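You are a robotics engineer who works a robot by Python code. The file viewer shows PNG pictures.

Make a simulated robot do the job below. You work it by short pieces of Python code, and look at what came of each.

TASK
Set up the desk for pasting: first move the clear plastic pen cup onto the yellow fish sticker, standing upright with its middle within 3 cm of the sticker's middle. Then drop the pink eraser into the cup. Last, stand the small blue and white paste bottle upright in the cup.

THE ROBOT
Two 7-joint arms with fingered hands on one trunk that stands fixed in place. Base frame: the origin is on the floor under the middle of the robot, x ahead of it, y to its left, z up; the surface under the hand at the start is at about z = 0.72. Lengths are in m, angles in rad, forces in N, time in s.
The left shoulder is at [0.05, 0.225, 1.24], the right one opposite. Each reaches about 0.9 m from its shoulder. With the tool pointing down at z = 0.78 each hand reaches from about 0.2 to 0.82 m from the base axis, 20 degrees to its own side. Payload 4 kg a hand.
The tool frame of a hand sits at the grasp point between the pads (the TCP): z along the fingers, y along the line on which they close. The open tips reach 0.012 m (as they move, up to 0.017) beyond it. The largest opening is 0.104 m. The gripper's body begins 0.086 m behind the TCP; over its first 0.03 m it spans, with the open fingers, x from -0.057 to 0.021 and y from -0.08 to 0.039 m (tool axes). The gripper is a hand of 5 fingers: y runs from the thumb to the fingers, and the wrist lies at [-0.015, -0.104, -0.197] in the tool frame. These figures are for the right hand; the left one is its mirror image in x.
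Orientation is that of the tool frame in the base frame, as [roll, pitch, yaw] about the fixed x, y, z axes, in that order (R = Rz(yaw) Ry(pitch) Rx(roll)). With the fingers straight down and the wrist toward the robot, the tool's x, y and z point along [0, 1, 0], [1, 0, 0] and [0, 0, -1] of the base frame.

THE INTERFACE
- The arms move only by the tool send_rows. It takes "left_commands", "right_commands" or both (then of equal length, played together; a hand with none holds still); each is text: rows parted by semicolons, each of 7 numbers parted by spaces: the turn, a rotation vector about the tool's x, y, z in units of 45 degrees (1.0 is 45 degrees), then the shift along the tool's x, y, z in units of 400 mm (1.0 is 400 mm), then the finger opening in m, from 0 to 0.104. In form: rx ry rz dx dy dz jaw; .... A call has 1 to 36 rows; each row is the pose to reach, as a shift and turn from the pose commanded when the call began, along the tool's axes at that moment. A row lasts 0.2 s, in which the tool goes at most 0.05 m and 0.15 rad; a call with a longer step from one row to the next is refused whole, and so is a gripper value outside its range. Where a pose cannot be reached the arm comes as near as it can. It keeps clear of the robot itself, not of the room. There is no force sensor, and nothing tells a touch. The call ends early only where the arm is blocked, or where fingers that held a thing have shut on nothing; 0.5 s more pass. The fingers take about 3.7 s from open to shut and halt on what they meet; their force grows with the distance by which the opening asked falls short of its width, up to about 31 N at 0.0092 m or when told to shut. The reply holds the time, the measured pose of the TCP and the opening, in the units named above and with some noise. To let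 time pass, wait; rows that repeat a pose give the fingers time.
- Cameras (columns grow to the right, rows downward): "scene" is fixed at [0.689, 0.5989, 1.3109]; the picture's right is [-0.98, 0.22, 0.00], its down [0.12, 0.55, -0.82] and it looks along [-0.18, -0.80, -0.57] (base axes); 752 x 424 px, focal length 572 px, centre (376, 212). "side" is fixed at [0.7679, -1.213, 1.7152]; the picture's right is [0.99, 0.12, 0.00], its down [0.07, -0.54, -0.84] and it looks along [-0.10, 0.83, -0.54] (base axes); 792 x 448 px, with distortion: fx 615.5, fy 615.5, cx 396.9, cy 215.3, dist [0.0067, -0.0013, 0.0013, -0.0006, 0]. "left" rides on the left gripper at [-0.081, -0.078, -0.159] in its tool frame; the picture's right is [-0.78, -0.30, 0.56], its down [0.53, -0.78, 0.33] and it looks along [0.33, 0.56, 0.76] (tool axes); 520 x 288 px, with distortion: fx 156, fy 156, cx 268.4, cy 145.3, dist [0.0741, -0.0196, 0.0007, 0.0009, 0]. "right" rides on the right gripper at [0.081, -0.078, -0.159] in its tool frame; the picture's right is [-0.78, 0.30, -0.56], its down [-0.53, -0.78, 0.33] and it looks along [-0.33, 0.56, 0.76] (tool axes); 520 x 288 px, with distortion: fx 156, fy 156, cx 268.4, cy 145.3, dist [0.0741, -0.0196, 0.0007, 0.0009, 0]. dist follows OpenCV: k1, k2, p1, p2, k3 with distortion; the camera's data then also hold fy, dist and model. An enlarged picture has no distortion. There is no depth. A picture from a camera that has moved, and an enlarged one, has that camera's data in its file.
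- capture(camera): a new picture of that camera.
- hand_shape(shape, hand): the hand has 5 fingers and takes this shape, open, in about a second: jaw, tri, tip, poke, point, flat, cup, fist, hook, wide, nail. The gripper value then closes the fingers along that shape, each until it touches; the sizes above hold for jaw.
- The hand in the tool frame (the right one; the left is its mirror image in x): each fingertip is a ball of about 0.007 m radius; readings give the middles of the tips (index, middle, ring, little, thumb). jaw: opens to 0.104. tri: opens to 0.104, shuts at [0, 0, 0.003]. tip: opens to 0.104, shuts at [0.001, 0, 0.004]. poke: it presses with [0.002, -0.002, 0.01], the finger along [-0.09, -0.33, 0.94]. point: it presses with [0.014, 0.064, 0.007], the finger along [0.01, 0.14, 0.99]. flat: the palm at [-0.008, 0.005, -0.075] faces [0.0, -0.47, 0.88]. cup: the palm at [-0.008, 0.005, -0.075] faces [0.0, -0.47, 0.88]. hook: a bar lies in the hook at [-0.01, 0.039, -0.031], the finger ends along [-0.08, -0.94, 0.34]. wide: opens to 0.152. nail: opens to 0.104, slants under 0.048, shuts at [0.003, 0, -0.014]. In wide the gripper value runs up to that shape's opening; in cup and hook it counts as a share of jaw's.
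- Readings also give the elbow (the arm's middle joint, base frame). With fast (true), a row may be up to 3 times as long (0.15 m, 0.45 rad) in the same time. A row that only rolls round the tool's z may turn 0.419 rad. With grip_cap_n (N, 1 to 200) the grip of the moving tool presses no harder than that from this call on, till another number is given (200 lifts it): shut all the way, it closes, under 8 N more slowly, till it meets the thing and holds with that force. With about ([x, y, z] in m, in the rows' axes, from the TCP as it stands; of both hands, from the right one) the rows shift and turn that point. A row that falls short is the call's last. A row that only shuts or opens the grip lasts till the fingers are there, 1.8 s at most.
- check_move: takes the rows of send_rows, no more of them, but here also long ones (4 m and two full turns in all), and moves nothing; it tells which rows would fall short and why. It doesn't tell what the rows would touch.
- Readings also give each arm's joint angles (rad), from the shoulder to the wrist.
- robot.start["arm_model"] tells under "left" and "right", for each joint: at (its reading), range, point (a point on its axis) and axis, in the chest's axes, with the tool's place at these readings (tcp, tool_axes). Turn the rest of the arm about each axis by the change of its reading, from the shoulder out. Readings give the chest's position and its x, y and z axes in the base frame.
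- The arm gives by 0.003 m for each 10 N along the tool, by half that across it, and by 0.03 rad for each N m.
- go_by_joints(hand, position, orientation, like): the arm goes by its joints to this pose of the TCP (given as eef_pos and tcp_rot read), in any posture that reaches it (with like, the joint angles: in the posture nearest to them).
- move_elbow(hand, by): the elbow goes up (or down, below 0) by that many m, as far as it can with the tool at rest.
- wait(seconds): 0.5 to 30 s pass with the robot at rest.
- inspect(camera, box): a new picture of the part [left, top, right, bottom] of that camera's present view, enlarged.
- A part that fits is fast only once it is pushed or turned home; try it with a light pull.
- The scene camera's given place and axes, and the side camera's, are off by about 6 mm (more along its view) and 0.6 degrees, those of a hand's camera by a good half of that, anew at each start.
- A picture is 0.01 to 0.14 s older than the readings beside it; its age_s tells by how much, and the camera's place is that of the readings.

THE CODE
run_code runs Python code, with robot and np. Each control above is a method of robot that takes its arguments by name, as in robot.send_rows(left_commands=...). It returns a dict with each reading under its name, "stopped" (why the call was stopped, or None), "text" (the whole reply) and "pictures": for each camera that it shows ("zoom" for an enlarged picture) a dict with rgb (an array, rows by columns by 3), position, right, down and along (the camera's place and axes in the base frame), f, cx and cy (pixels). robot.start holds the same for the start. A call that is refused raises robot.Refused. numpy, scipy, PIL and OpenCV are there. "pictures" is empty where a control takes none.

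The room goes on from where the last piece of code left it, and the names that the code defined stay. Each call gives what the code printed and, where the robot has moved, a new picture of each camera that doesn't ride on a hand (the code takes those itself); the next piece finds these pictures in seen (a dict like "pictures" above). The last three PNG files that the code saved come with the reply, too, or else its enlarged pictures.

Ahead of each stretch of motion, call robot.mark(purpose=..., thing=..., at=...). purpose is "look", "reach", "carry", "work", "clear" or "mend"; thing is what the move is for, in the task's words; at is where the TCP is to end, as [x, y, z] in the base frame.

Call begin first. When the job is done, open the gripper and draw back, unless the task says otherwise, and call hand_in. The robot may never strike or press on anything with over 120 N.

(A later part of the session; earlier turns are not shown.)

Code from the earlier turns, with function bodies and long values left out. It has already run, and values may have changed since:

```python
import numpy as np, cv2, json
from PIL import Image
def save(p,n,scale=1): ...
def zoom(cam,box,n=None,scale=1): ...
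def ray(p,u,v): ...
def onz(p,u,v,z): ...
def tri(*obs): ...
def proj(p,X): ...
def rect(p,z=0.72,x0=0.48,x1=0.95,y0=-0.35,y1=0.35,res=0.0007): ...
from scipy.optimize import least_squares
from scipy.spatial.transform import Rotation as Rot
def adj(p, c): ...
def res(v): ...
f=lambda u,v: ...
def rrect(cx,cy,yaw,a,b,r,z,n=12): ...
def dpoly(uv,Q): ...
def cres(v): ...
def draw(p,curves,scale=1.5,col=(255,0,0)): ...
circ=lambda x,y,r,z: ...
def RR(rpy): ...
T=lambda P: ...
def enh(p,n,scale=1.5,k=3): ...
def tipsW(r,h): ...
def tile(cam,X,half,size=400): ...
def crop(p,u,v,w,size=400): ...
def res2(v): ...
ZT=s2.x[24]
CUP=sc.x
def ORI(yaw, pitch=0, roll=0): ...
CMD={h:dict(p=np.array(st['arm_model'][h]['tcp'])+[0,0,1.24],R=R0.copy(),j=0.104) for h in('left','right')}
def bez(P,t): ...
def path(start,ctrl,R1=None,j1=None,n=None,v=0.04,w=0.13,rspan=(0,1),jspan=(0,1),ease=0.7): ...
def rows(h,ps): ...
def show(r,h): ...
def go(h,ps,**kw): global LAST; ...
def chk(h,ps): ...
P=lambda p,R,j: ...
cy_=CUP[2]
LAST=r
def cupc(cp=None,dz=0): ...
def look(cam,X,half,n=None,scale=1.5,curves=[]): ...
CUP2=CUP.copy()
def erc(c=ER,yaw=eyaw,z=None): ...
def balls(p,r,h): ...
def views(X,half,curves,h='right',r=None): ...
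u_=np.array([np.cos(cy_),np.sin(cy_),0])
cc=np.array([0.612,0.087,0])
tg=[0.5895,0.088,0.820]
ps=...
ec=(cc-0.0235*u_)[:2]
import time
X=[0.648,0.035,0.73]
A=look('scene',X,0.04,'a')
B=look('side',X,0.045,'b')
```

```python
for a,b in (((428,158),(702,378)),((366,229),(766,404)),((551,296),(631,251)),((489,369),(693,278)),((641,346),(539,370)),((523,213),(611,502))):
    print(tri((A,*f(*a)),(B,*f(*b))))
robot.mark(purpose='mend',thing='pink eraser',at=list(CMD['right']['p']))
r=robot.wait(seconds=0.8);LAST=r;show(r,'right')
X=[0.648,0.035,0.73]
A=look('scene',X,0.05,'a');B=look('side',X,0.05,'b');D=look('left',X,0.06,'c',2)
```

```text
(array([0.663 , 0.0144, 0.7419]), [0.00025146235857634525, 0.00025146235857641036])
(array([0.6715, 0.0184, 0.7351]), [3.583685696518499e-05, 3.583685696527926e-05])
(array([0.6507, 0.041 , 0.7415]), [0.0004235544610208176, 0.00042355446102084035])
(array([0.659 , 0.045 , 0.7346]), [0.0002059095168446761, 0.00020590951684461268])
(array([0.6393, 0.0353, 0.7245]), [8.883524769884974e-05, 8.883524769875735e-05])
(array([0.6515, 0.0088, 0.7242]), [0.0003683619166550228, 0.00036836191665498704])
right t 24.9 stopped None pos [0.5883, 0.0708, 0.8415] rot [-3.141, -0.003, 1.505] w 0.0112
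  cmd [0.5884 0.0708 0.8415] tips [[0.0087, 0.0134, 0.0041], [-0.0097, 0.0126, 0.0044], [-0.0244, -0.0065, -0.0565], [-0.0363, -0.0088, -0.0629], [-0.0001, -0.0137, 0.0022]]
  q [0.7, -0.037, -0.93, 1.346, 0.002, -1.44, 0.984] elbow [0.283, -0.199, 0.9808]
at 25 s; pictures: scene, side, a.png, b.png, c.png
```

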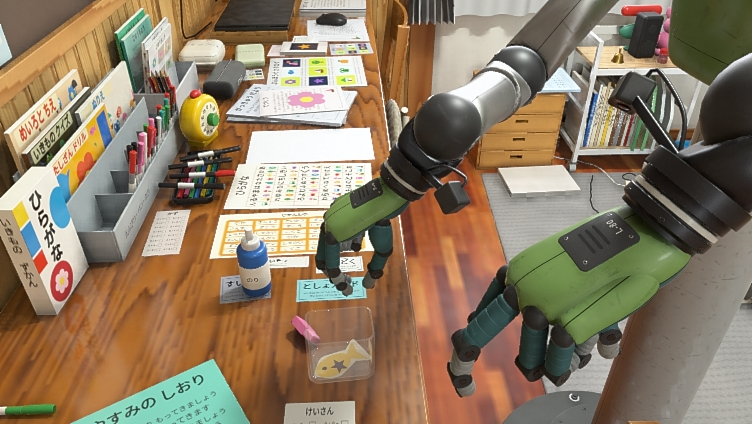

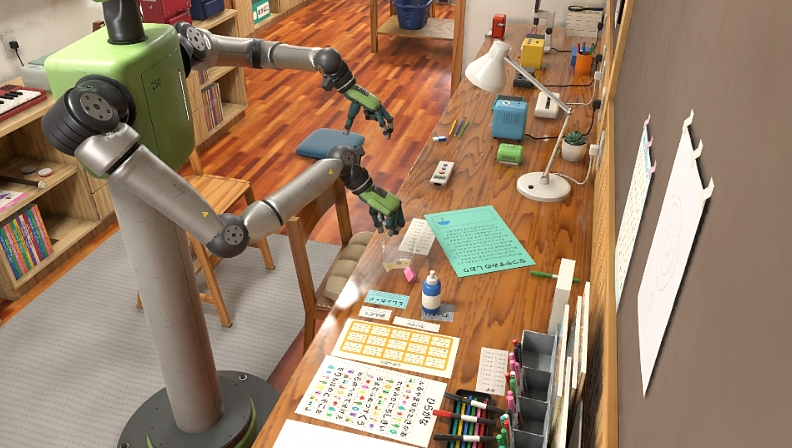

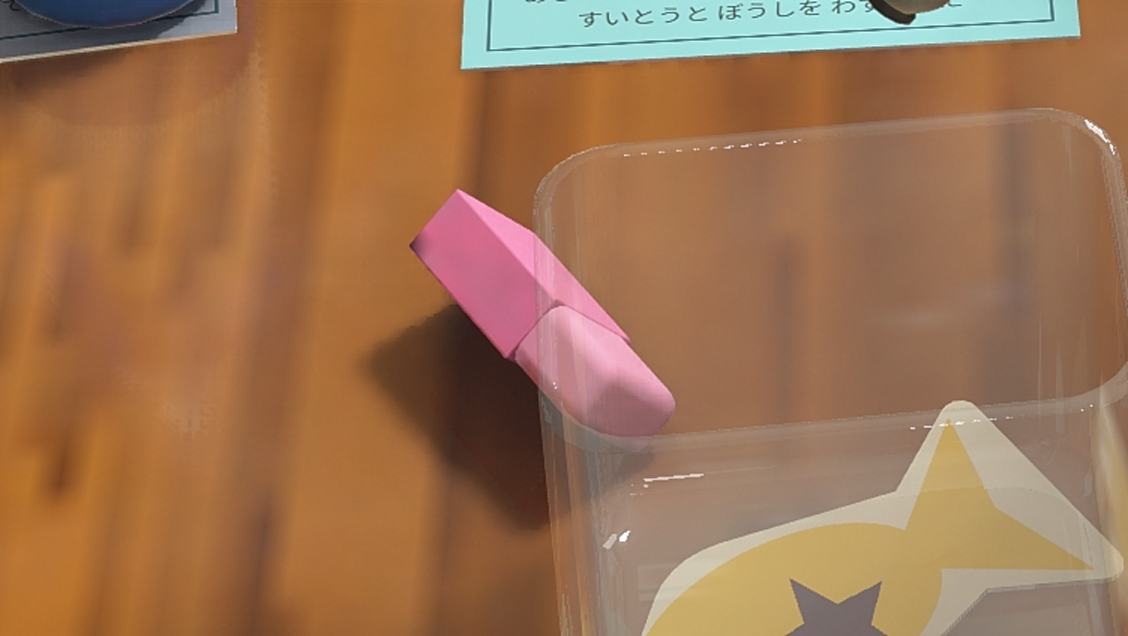

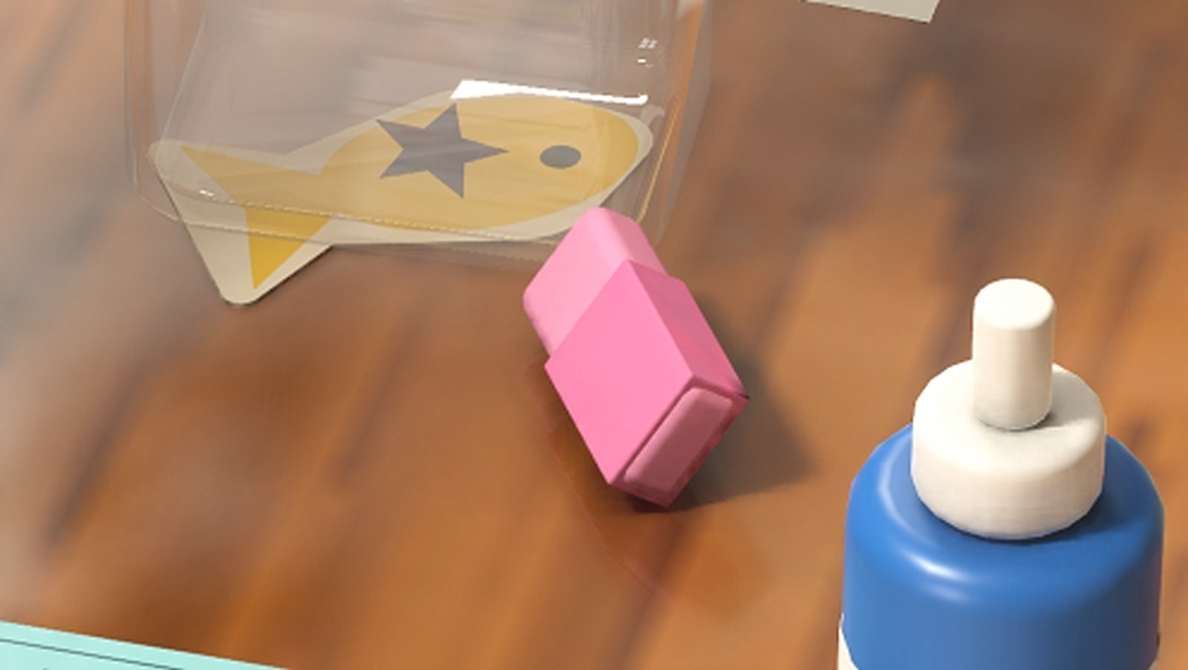

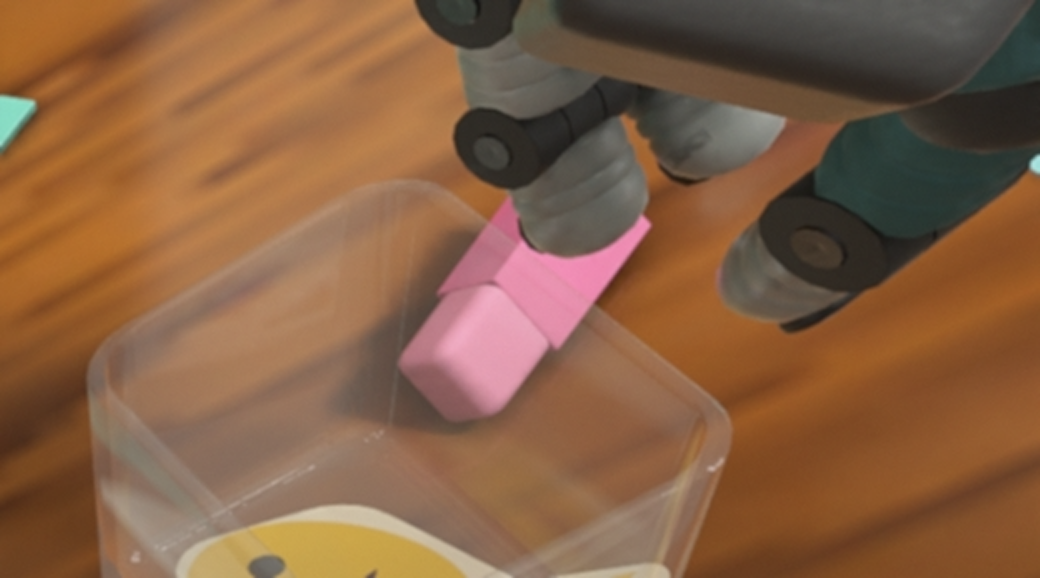

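```python
from scipy.ndimage import map_coordinates
from scipy.optimize import minimize
def dense(Pn,m=300):
    Q=np.vstack([Pn,Pn[:1]]);S=np.r_[0,np.cumsum(np.linalg.norm(np.diff(Q,axis=0),axis=1))]
    t=np.linspace(0,S[-1],m,endpoint=False);return np.stack([np.interp(t,S,Q[:,k]) for k in range(3)],1)
def fitcup(p,x0):
    g=p['rgb'][...,2].astype(float)
    x=np.array(x0,float)
    for sg in (5,2.5,1.2):
        G=cv2.GaussianBlur(g,(0,0),sg)
        def sm(x,d):
            uv=proj(p,dense(rrect(x[0],x[1],x[2],CUP[3]+2*d,CUP[4]+2*d,max(CUP[5]+d,0.002),ZT+CUP[6])))
            return map_coordinates(G,[uv[:,1]-.5,uv[:,0]-.5],order=1,mode='nearest')
        def cost(y):
            x=y*[.001,.001,.02];m=sm(x,-0.0013)
            return -np.mean(np.clip(m-sm(x,0.002),-8,20)+np.clip(m-sm(x,-0.0046),-8,20))
        y0=x/[.001,.001,.02]
        x=minimize(cost,y0,method='Nelder-Mead',options=dict(initial_simplex=np.vstack([y0,y0+np.eye(3)]))).x*[.001,.001,.02]
    c=CUP.copy();c[:3]=x;return c
X=[0.62,0.085,0.76]
A=look('scene',X,0.065);CUP3=fitcup(A,[0.614,0.0925,-0.12]);print(CUP3)
el=np.array([-0.42,0.9075,0]);es=np.array([0.9075,0.42,0]);ecen=np.array([0.6519,0.0343,0.7297])
gy=np.arctan2(es[1],es[0]);gp=ecen-0.005*es-0.003*el;print(gp,gy)
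rim=dense(cupc(CUP3)[0]);rt=(rim-gp)@ORI(gy)
for y in np.arange(-0.06,0.061,0.01):
    m=np.abs(rt[:,1]-y)<0.005
    if m.any():print(round(y,3),rt[m,0].min())
Image.fromarray(draw(A,cupc(CUP3))).save('a.png');B=look('side',X,0.065,'b',curves=cupc(CUP3))
D=look('scene',CMD['right']['p']+[0,0,0.04],0.07,'c')
chk('right',[P([gp[0],gp[1],0.83],ORI(gy),0.044),P([gp[0],gp[1],0.733],ORI(gy),0.044)])
```

```text
[ 0.6136  0.0941 -0.0823  0.0841  0.059   0.0106  0.0746  0.0823  0.0529]
[0.6486 0.0295 0.7297] 0.4334554441238434
-0.05 0.06259494223411412
-0.04 0.05686924510817421
-0.03 0.05114354798223428
-0.02 0.04541785085629438
-0.01 0.039692153730354424
0.0 0.03396645660441454
0.01 0.03081243754633442
0.02 0.0310915990290817
0.03 0.04100956663980816
0.04 0.058100366068396976
every row is in reach
right fingertips at the last pose, as now bent (base frame): [[0.656, 0.043, 0.729], [0.663, 0.026, 0.729], [0.652, 0.003, 0.789], [0.656, -0.007, 0.795], [0.635, 0.023, 0.73]]
at 25 s; pictures: scene, side, a.png, b.png, c.png
```

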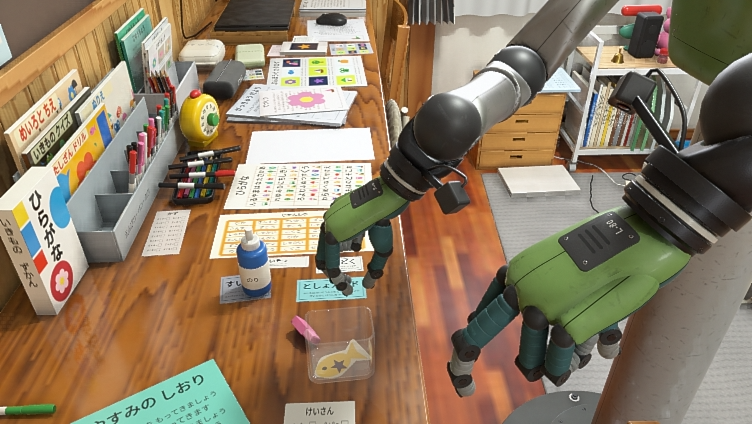

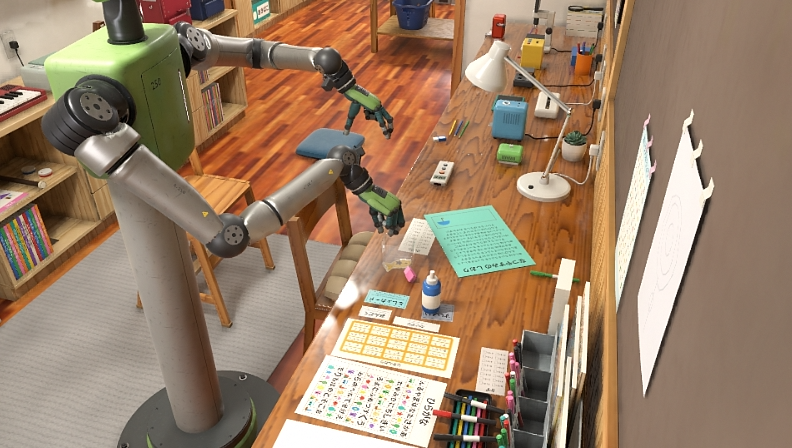

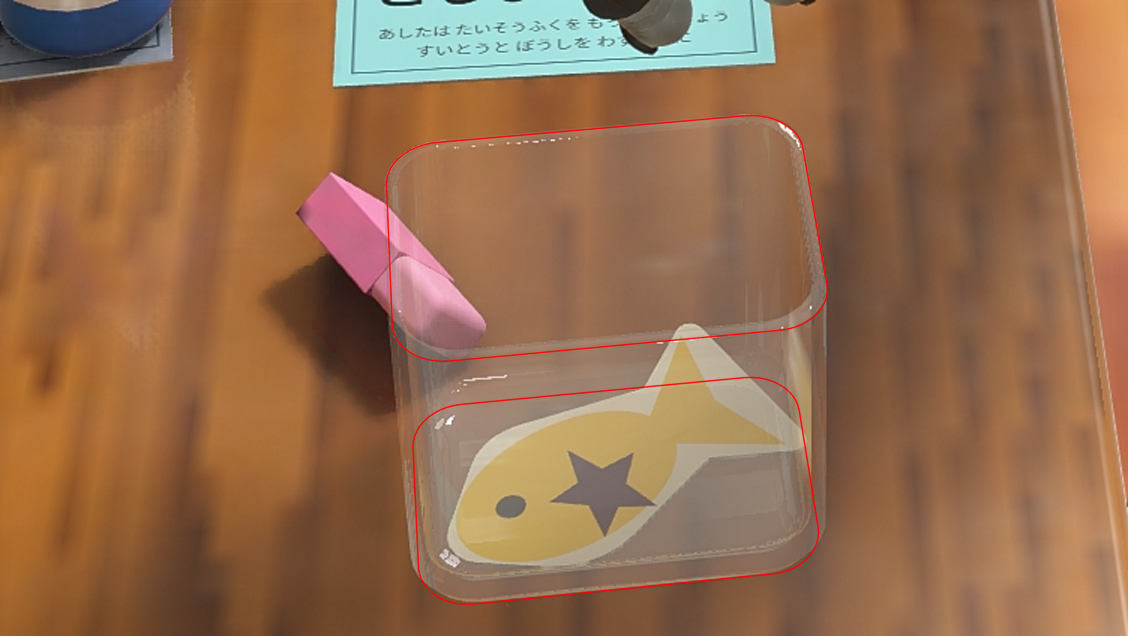

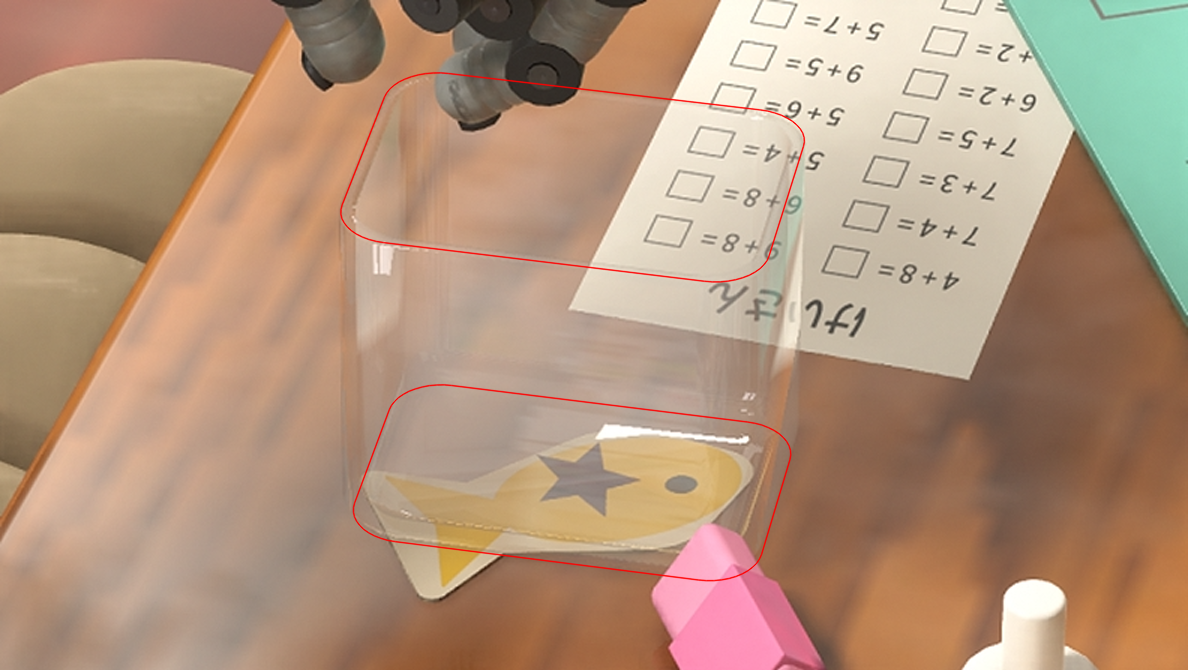

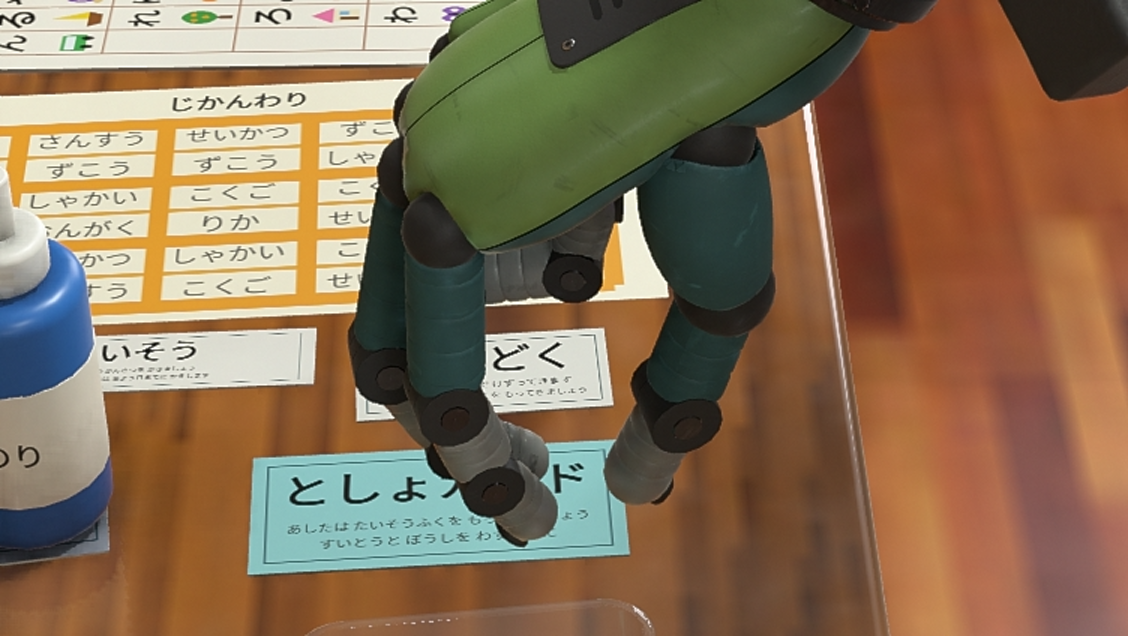

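```python
gx,gyy=0.650,0.0295
robot.mark(purpose='mend',thing='pink eraser',at=[gx,gyy,0.733])
ps=path(CMD['right'],[[0.64,0.033,0.8415],[gx,gyy,0.84],[gx,gyy,0.812]],ORI(gy),0.044,n=7,rspan=(0,0.85),ease=0.3)
ps+=path(ps[-1],[[gx,gyy,0.764]],n=4,ease=0.2)
r=go('right',ps)
A,B,D=views([0.65,0.03,0.75],0.05,cupc(CUP3)[:1])
```

```text
right t 27.4 stopped None pos [0.6494, 0.029, 0.7643] rot [-3.135, -0.001, 2.005] w 0.0422
  cmd [0.65   0.0295 0.764 ] tips [[0.0097, 0.0292, 0.0041], [-0.0082, 0.0286, 0.0034], [-0.0245, -0.007, -0.0538], [-0.0363, -0.0088, -0.0629], [0.0, -0.0302, 0.002]]
  q [0.764, 0.056, -0.909, 1.005, 0.415, -0.904, 0.328] elbow [0.3001, -0.2294, 0.9949]
at 27 s; pictures: scene, side, a.png, b.png, c.png
```

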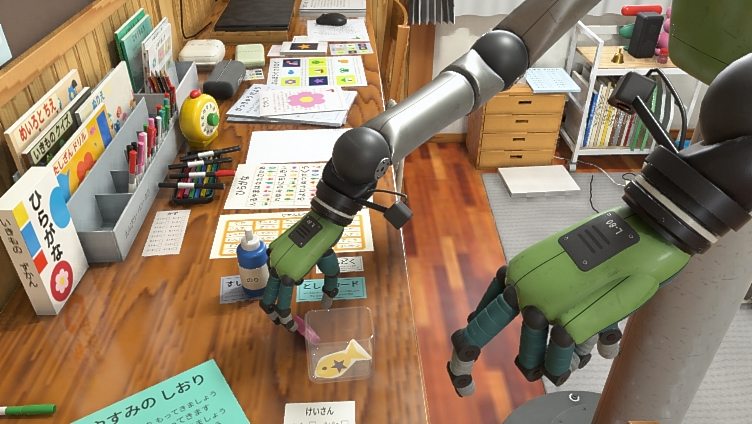

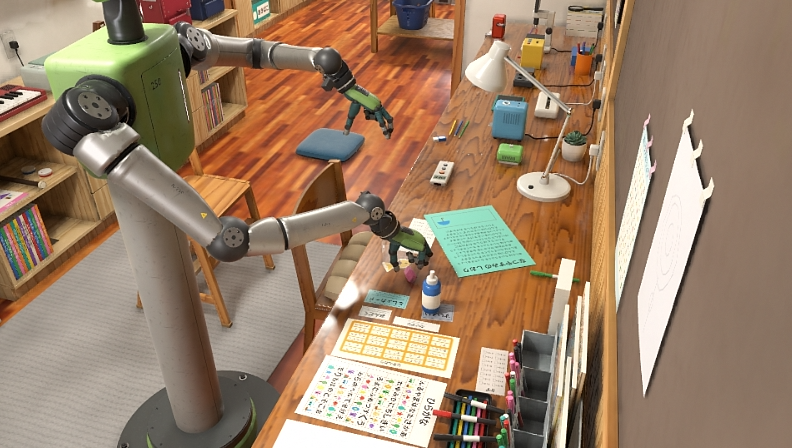

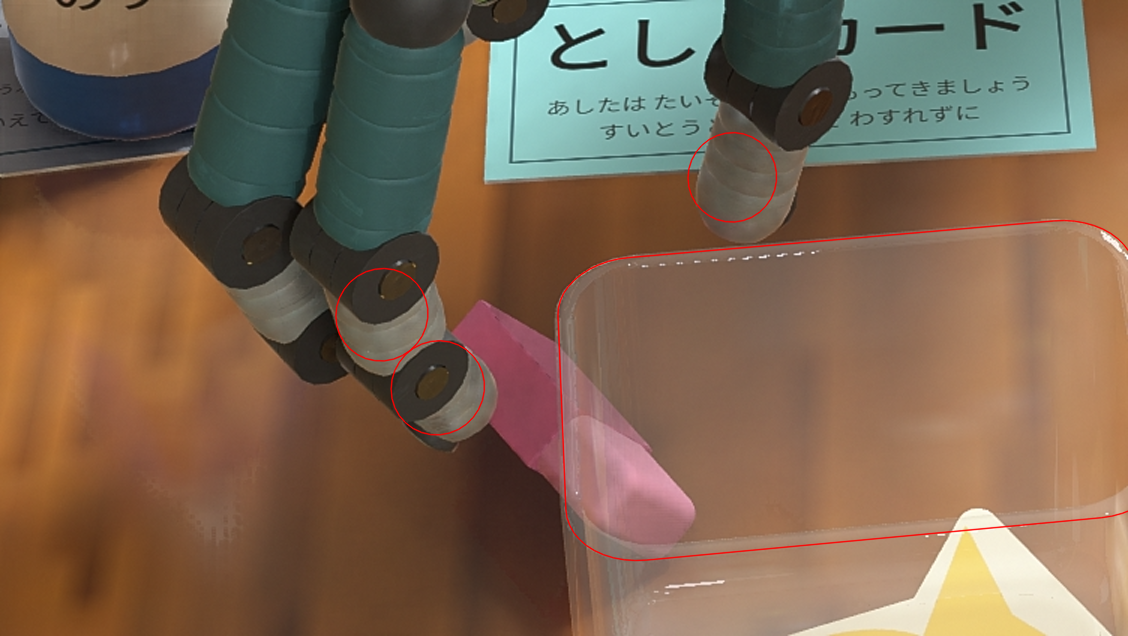

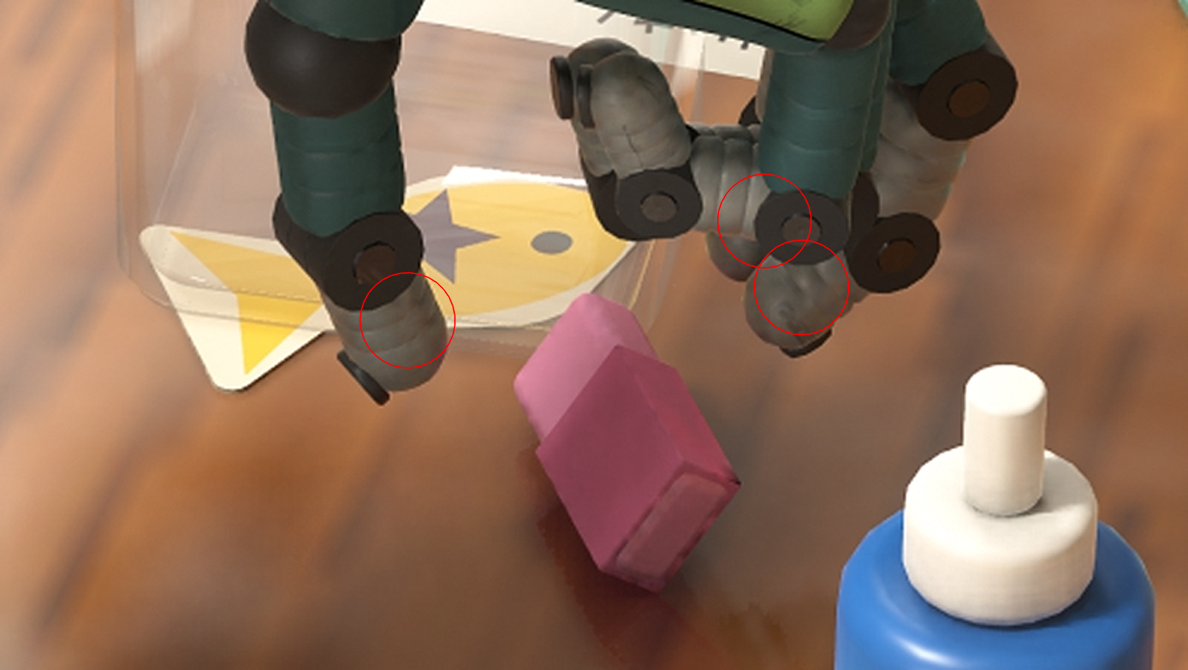

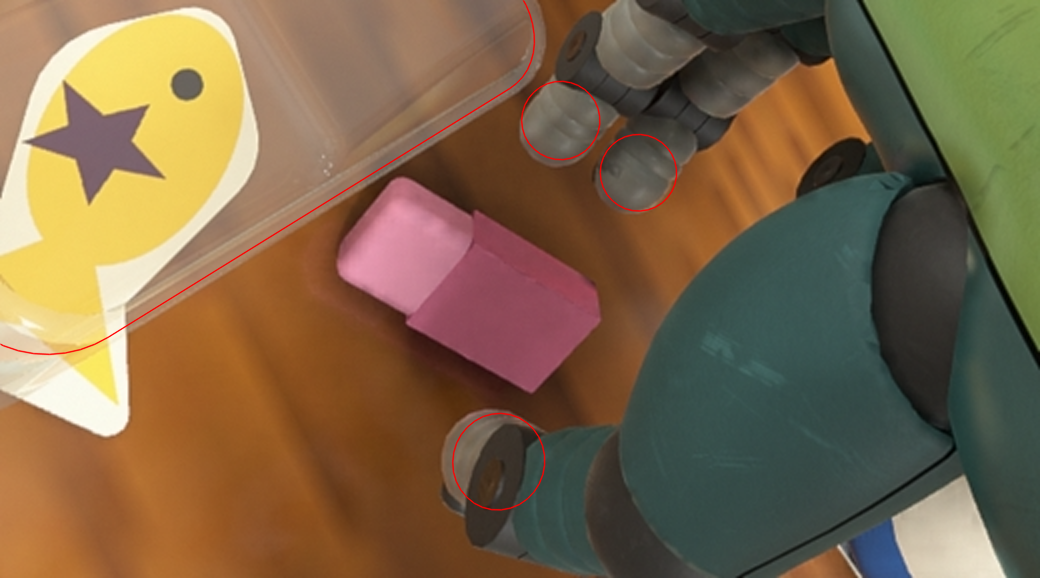

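```python
th=tri((A,*f(744,195)),(B,*f(398,341)));print(th,tipsW(LAST,'right')[4])
tg=[0.6503,0.0305,0.7335]
robot.mark(purpose='mend',thing='pink eraser',at=tg)
ps=path(CMD['right'],[tg],n=4)
ps+=[P(tg,ps[-1]['R'],0.0)]
r=go('right',ps,grip_cap_n=8)
A,B,D=views([0.65,0.03,0.735],0.045,[])
```

```text
(array([0.6204, 0.0165, 0.7584]), [0.00017776275164724966, 0.0001777627516472834]) [0.622  0.0163 0.7625]
right t 30.5 stopped None pos [0.6498, 0.0288, 0.7338] rot [-3.135, -0.001, 2.005] w 0.0068
  cmd [0.6503 0.0305 0.7335] tips [[0.0092, 0.0088, 0.0051], [-0.009, 0.0096, 0.0043], [-0.0255, -0.0074, -0.0599], [-0.0364, -0.0073, -0.0661], [-0.0004, -0.0127, 0.0026]]
  q [0.756, 0.021, -0.913, 0.899, 0.408, -0.815, 0.307] elbow [0.2993, -0.216, 0.9948]
at 31 s; pictures: scene, side, a.png, b.png, c.png
```

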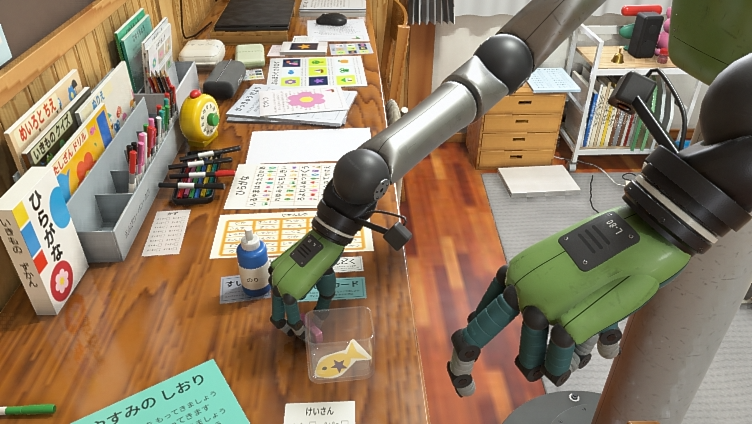

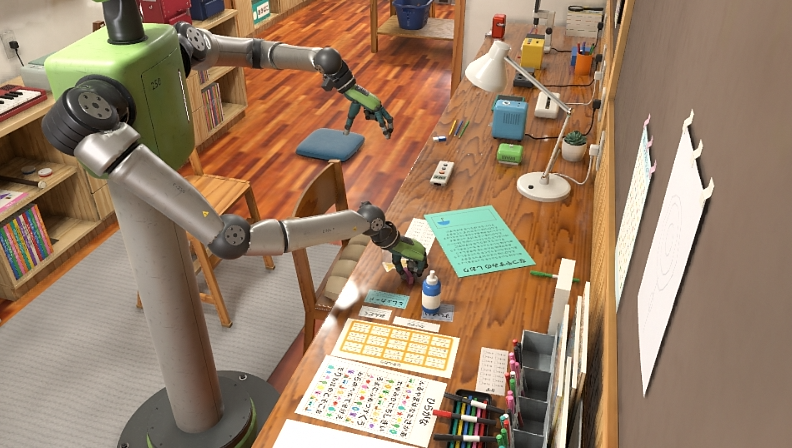

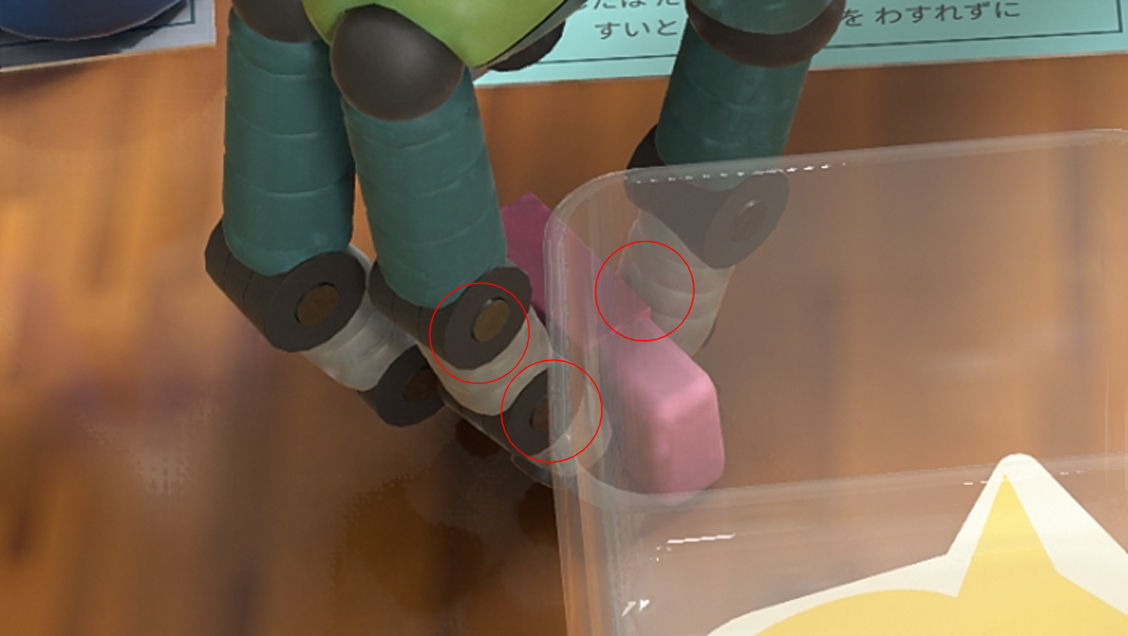

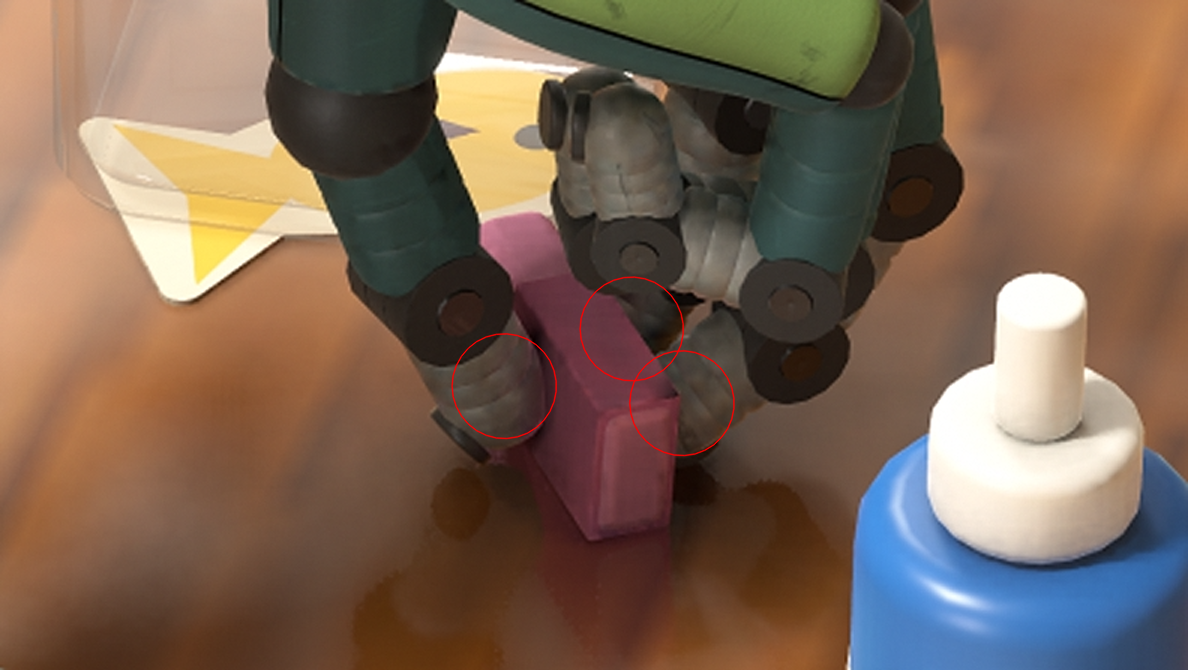

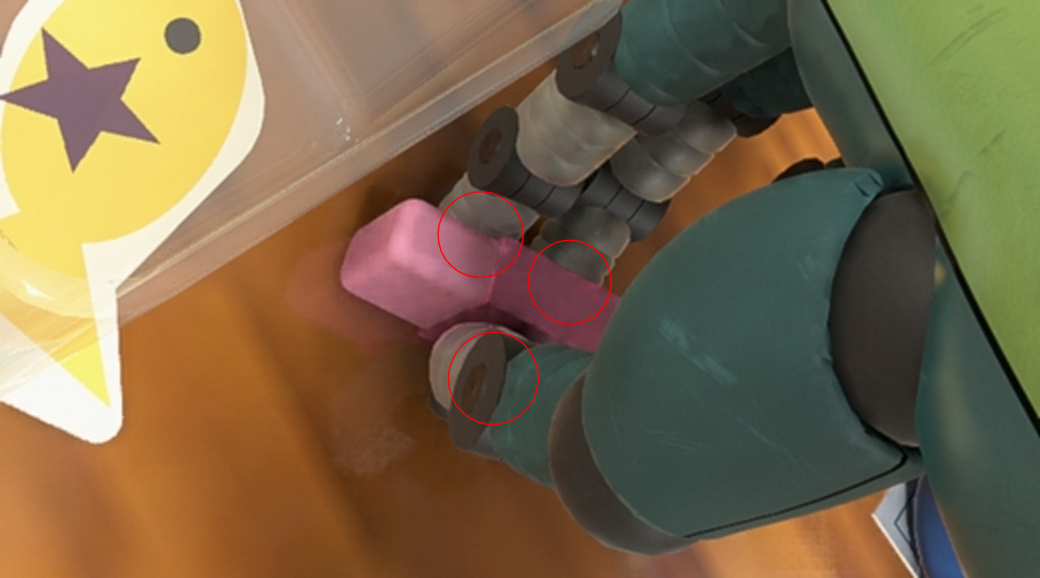

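```python
e1=tri((A,*f(530,193)),(B,*f(599,412)));e2=tri((A,*f(650,311)),(B,*f(513,287)));print(e1,e2)
l=(e2[0]-e1[0]);l/=np.linalg.norm(l);s_=np.array([l[1],-l[0],0])
cen=e1[0]+0.0228*l+0.0056*s_-[0,0,0.011];print(cen,l)
eo=CMD['right']['R'].T@(cen-CMD['right']['p']);print('in tool',eo,CMD['right']['R'].T@l)
cyw=CUP3[2];u_=np.array([np.cos(cyw),np.sin(cyw),0]);v_=np.array([-np.sin(cyw),np.cos(cyw),0]);cc=np.array([CUP3[0],CUP3[1],0])
Rd=ORI(cyw,-0.2)
tg=cc+0.027*u_+[0,0,0.813]-Rd@eo;print(tg)
p0=CMD['right']['p']
ps=path(CMD['right'],[p0+[0.001,-0.004,0.02],p0+[0.001,-0.004,0.07]],n=5,ease=0.2)
ps+=path(ps[-1],[p0+[0.001,-0.004,0.11],tg+[0,-0.005,0.03],tg],Rd,n=9,rspan=(0.1,0.97),ease=0.2)
print(np.array([q['p'] for q in ps]))
chk('right',ps)
assert np.linalg.norm(eo)<0.012
robot.mark(purpose='carry',thing='pink eraser',at=[float(x) for x in tg-[0,0,0.01]])
r=go('right',ps)
A,B,D=views(tg-[0.01,0,0.012],0.05,cupc(CUP3)[:1])
```

```text
(array([0.6527, 0.0087, 0.7395]), [7.922957578694718e-06, 7.922957578509455e-06]) (array([0.6385, 0.0348, 0.739 ]), [0.00019203795448372623, 0.0001920379544837271])
[0.6467 0.0314 0.7281] [-0.4769  0.8788 -0.0185]
in tool [ 0.0024 -0.0029  0.0054] [ 0.9978 -0.0637  0.0185]
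[0.6421 0.0894 0.8188]
[[0.6508 0.0287 0.7461]
 [0.651  0.0275 0.7607]
 [0.6512 0.0269 0.7761]
 [0.6513 0.0266 0.7908]
 [0.6513 0.0265 0.8035]
 [0.6511 0.0275 0.8123]
 [0.6505 0.0313 0.8214]
 [0.6495 0.0382 0.8293]
 [0.648  0.0476 0.835 ]
 [0.6463 0.0583 0.8377]
 [0.6447 0.0693 0.8374]
 [0.6433 0.0791 0.8338]
 [0.6423 0.0862 0.827 ]
 [0.6421 0.0894 0.8188]]
every row is in reach
right fingertips at the last pose, as now bent (base frame): [[0.652, 0.097, 0.815], [0.651, 0.079, 0.817], [0.621, 0.066, 0.876], [0.619, 0.055, 0.882], [0.629, 0.09, 0.813]]
right t 33.8 stopped None pos [0.6415, 0.087, 0.8185] rot [2.938, -0.001, 1.486] w 0.0076
  cmd [0.6421 0.0894 0.8188] tips [[0.0096, 0.0094, 0.0035], [-0.009, 0.0109, 0.004], [-0.0252, -0.0046, -0.065], [-0.0367, -0.0045, -0.0717], [-0.0004, -0.0127, 0.0026]]
  q [0.782, -0.077, -1.087, 1.108, -0.131, -1.204, 1.194] elbow [0.3049, -0.1796, 0.9985]
at 34 s; pictures: scene, side, a.png, b.png, c.png
```

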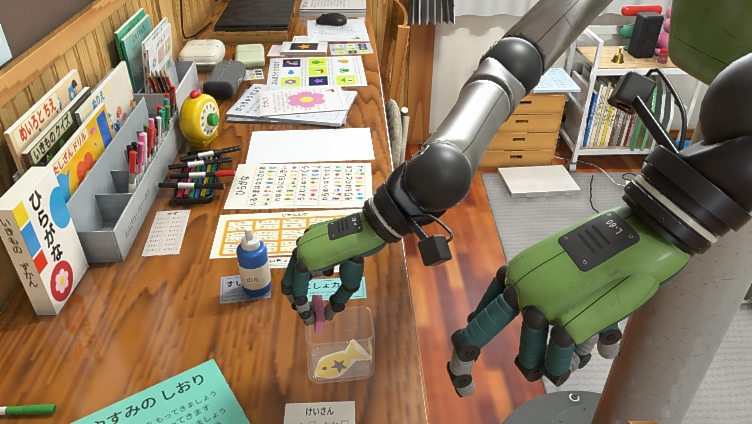

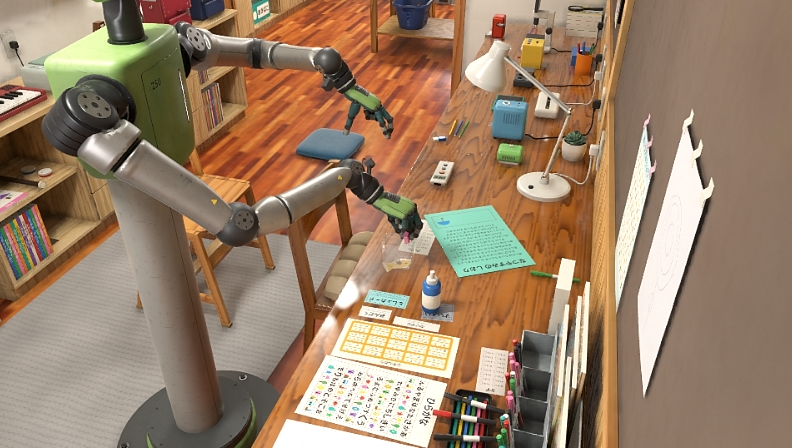

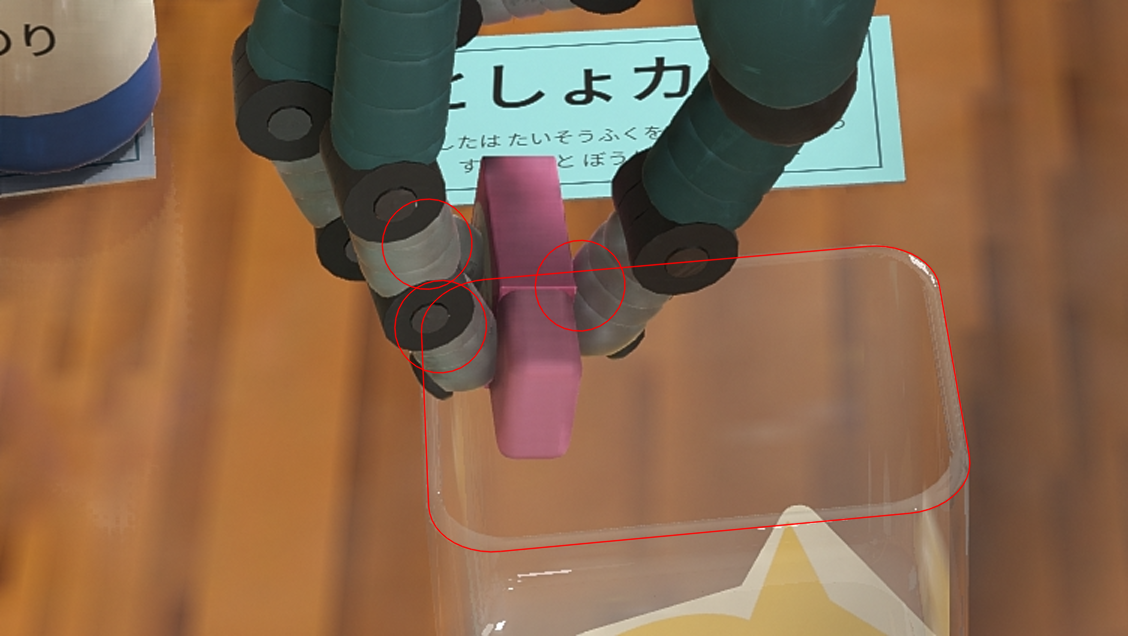

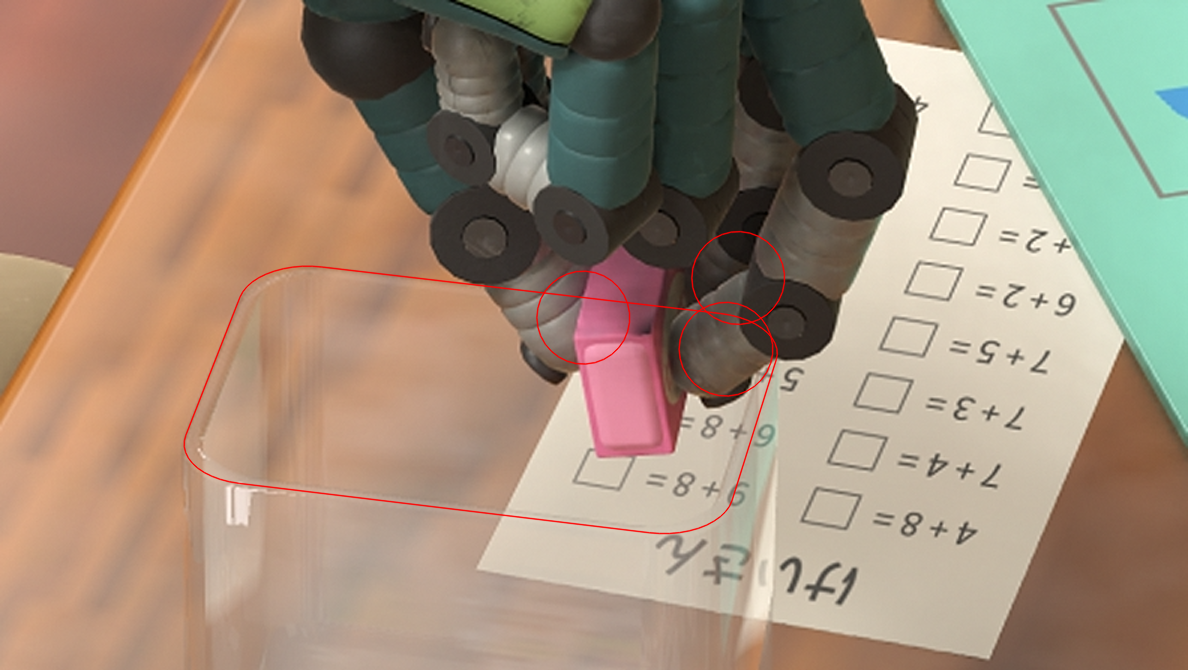

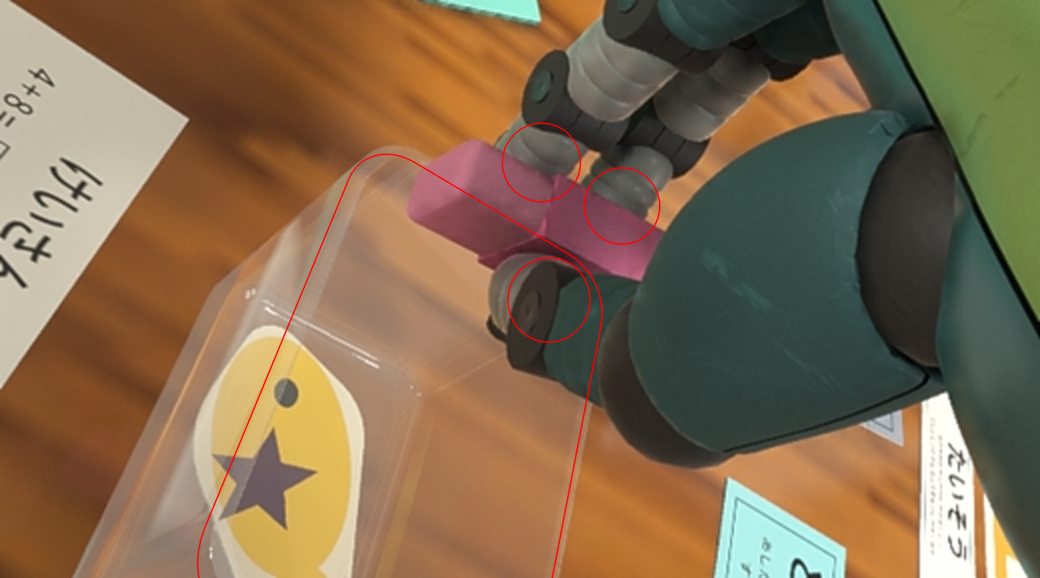

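```python
hs,hw=0.0055,0.0108
MA=np.array([[hs,-.0228,hw],[-hs,-.0228,hw],[hs,.0067,hw],[-hs,.0067,hw],[hs,.0067,-hw]]);UA=np.array([(482,156),(555,156),(499,287),(576,287),(489,387)])/1.5
MB=np.array([[-hs,-.0228,hw],[hs,-.0228,hw],[-hs,-.0228,-hw],[hs,-.0228,-hw]]);UB=np.array([(577,337),(654,335),(597,457),(674,454)])/1.5
Rc=np.stack([u_,v_,[0,0,1]],1)
W=lambda v,M:(Rot.from_rotvec(v[3:]).apply(M)+v[:3])@Rc.T+cc
se=least_squares(lambda v:np.r_[(proj(A,W(v,MA))-UA).ravel(),(proj(B,W(v,MB))-UB).ravel()],[0.027,0,0.813,0,-0.2,0])
print(se.x,se.cost)
box=np.array([[a*hs,b*.0238,c*hw] for c in(-1,1) for a,b in((-1,-1),(1,-1),(1,1),(-1,1))])
print((W(se.x,box)-cc)@Rc,'rim',ZT+CUP[6])
print('rim inner, scene',(onz(A,*f(760,262),ZT+CUP[6])-cc)@Rc,(onz(A,*f(700,522),ZT+CUP[6])-cc)@Rc,(onz(A,*f(440,450),ZT+CUP[6])-cc)@Rc)
print('rim inner, side',(onz(B,*f(560,511),ZT+CUP[6])-cc)@Rc)
print('nail',(onz(B,*f(722,406),0.807)-cc)@Rc,(onz(A,*f(440,399),0.807)-cc)@Rc)
Image.fromarray(draw(A,[W(se.x,box[:4]),W(se.x,box[4:])])).save('a.png');enh(B,'b',k=4)
```

```text
[ 0.0251 -0.0014  0.8133 -0.0011 -0.1539  0.0616] 13.752806403891789
[[ 0.0228 -0.0255  0.8019]
 [ 0.0337 -0.0248  0.8036]
 [ 0.0307  0.0227  0.8033]
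 [ 0.0199  0.022   0.8017]
 [ 0.0195 -0.0255  0.8233]
 [ 0.0303 -0.0249  0.825 ]
 [ 0.0274  0.0226  0.8247]
 [ 0.0166  0.022   0.823 ]] rim 0.7928640104283013
rim inner, scene [-0.0136 -0.0279  0.7929] [0.0008 0.0274 0.7929] [0.0399 0.0075 0.7929]
rim inner, side [ 0.0173 -0.0268  0.7929]
nail [ 0.0396 -0.0147  0.807 ] [0.0392 0.0104 0.807 ]
at 34 s; pictures: a.png, b.png
```

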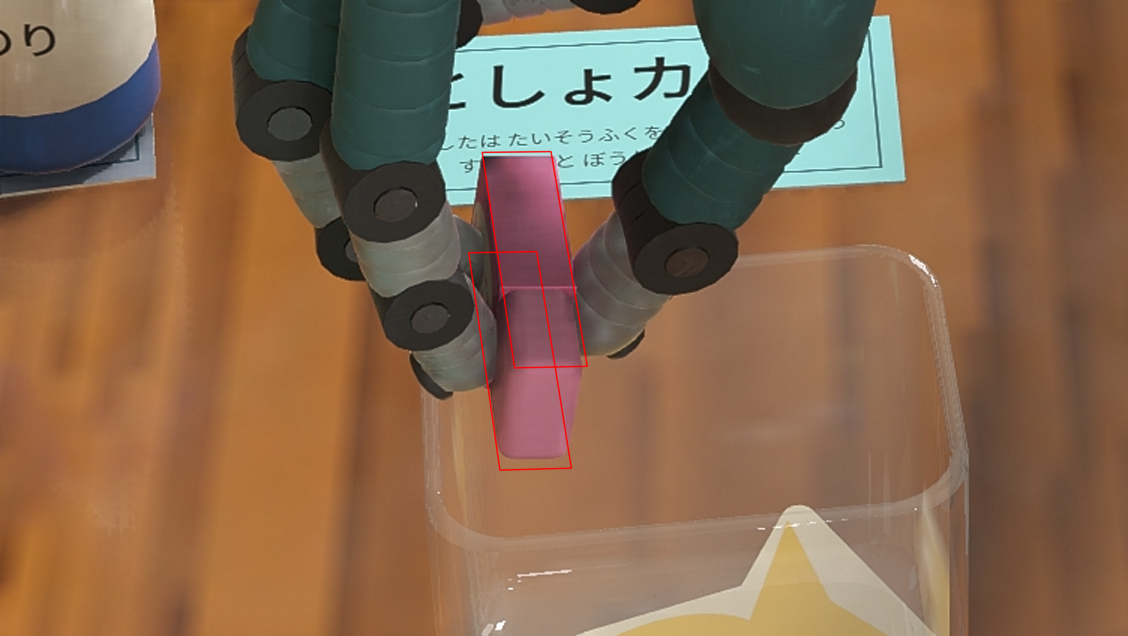

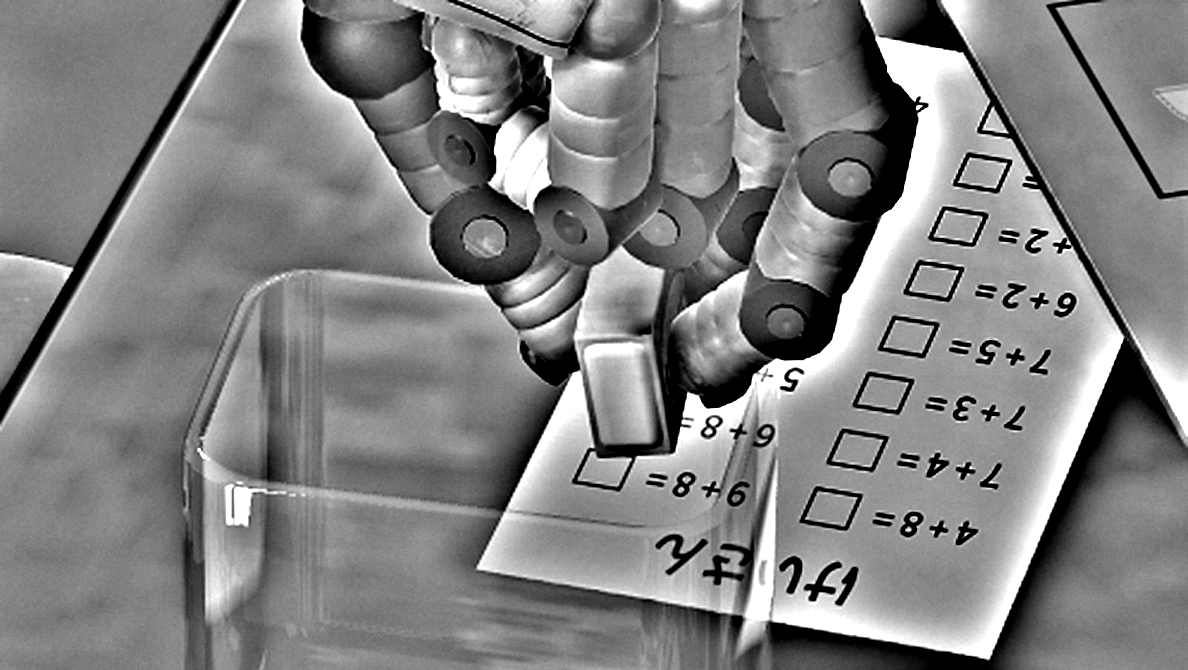

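```python
tg=CMD['right']['p']+0.0024*u_+0.0015*v_+[0,0,-0.0105]
robot.mark(purpose='carry',thing='pink eraser',at=[float(x) for x in tg])
ps=path(CMD['right'],[tg+[0,0,0.006],tg],ORI(cyw-0.058,-0.2),n=3,rspan=(0,0.7))
r=go('right',ps)
A0=look('scene',tg-[0.01,0,0.012],0.05);B0=look('side',tg-[0.01,0,0.012],0.05)
robot.mark(purpose='clear',thing='pink eraser',at=[float(x) for x in tg])
r=go('right',[P(tg,CMD['right']['R'],0.024)])
A,B,D=views([0.62,0.092,0.76],0.065,[])
```

```text
right t 34.8 stopped None pos [0.644, 0.0899, 0.807] rot [2.949, -0.001, 1.434] w 0.0076
  cmd [0.6446 0.0906 0.8083] tips [[0.0096, 0.0094, 0.0035], [-0.009, 0.0109, 0.004], [-0.0252, -0.0046, -0.065], [-0.0367, -0.0045, -0.0717], [-0.0004, -0.0127, 0.0026]]
  q [0.831, -0.093, -1.171, 1.031, -0.086, -1.211, 1.302] elbow [0.3123, -0.1754, 1.0124]
right t 36.5 stopped None pos [0.6441, 0.09, 0.8073] rot [2.949, -0.001, 1.434] w 0.0219
  cmd [0.6446 0.0906 0.8083] tips [[0.0091, 0.0192, 0.0047], [-0.0089, 0.0185, 0.0037], [-0.025, -0.0063, -0.0555], [-0.0358, -0.0066, -0.0628], [-0.0005, -0.0201, 0.0032]]
  q [0.831, -0.093, -1.171, 1.033, -0.086, -1.211, 1.3] elbow [0.3123, -0.1754, 1.0124]
at 37 s; pictures: scene, side, a.png, b.png, c.png
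```

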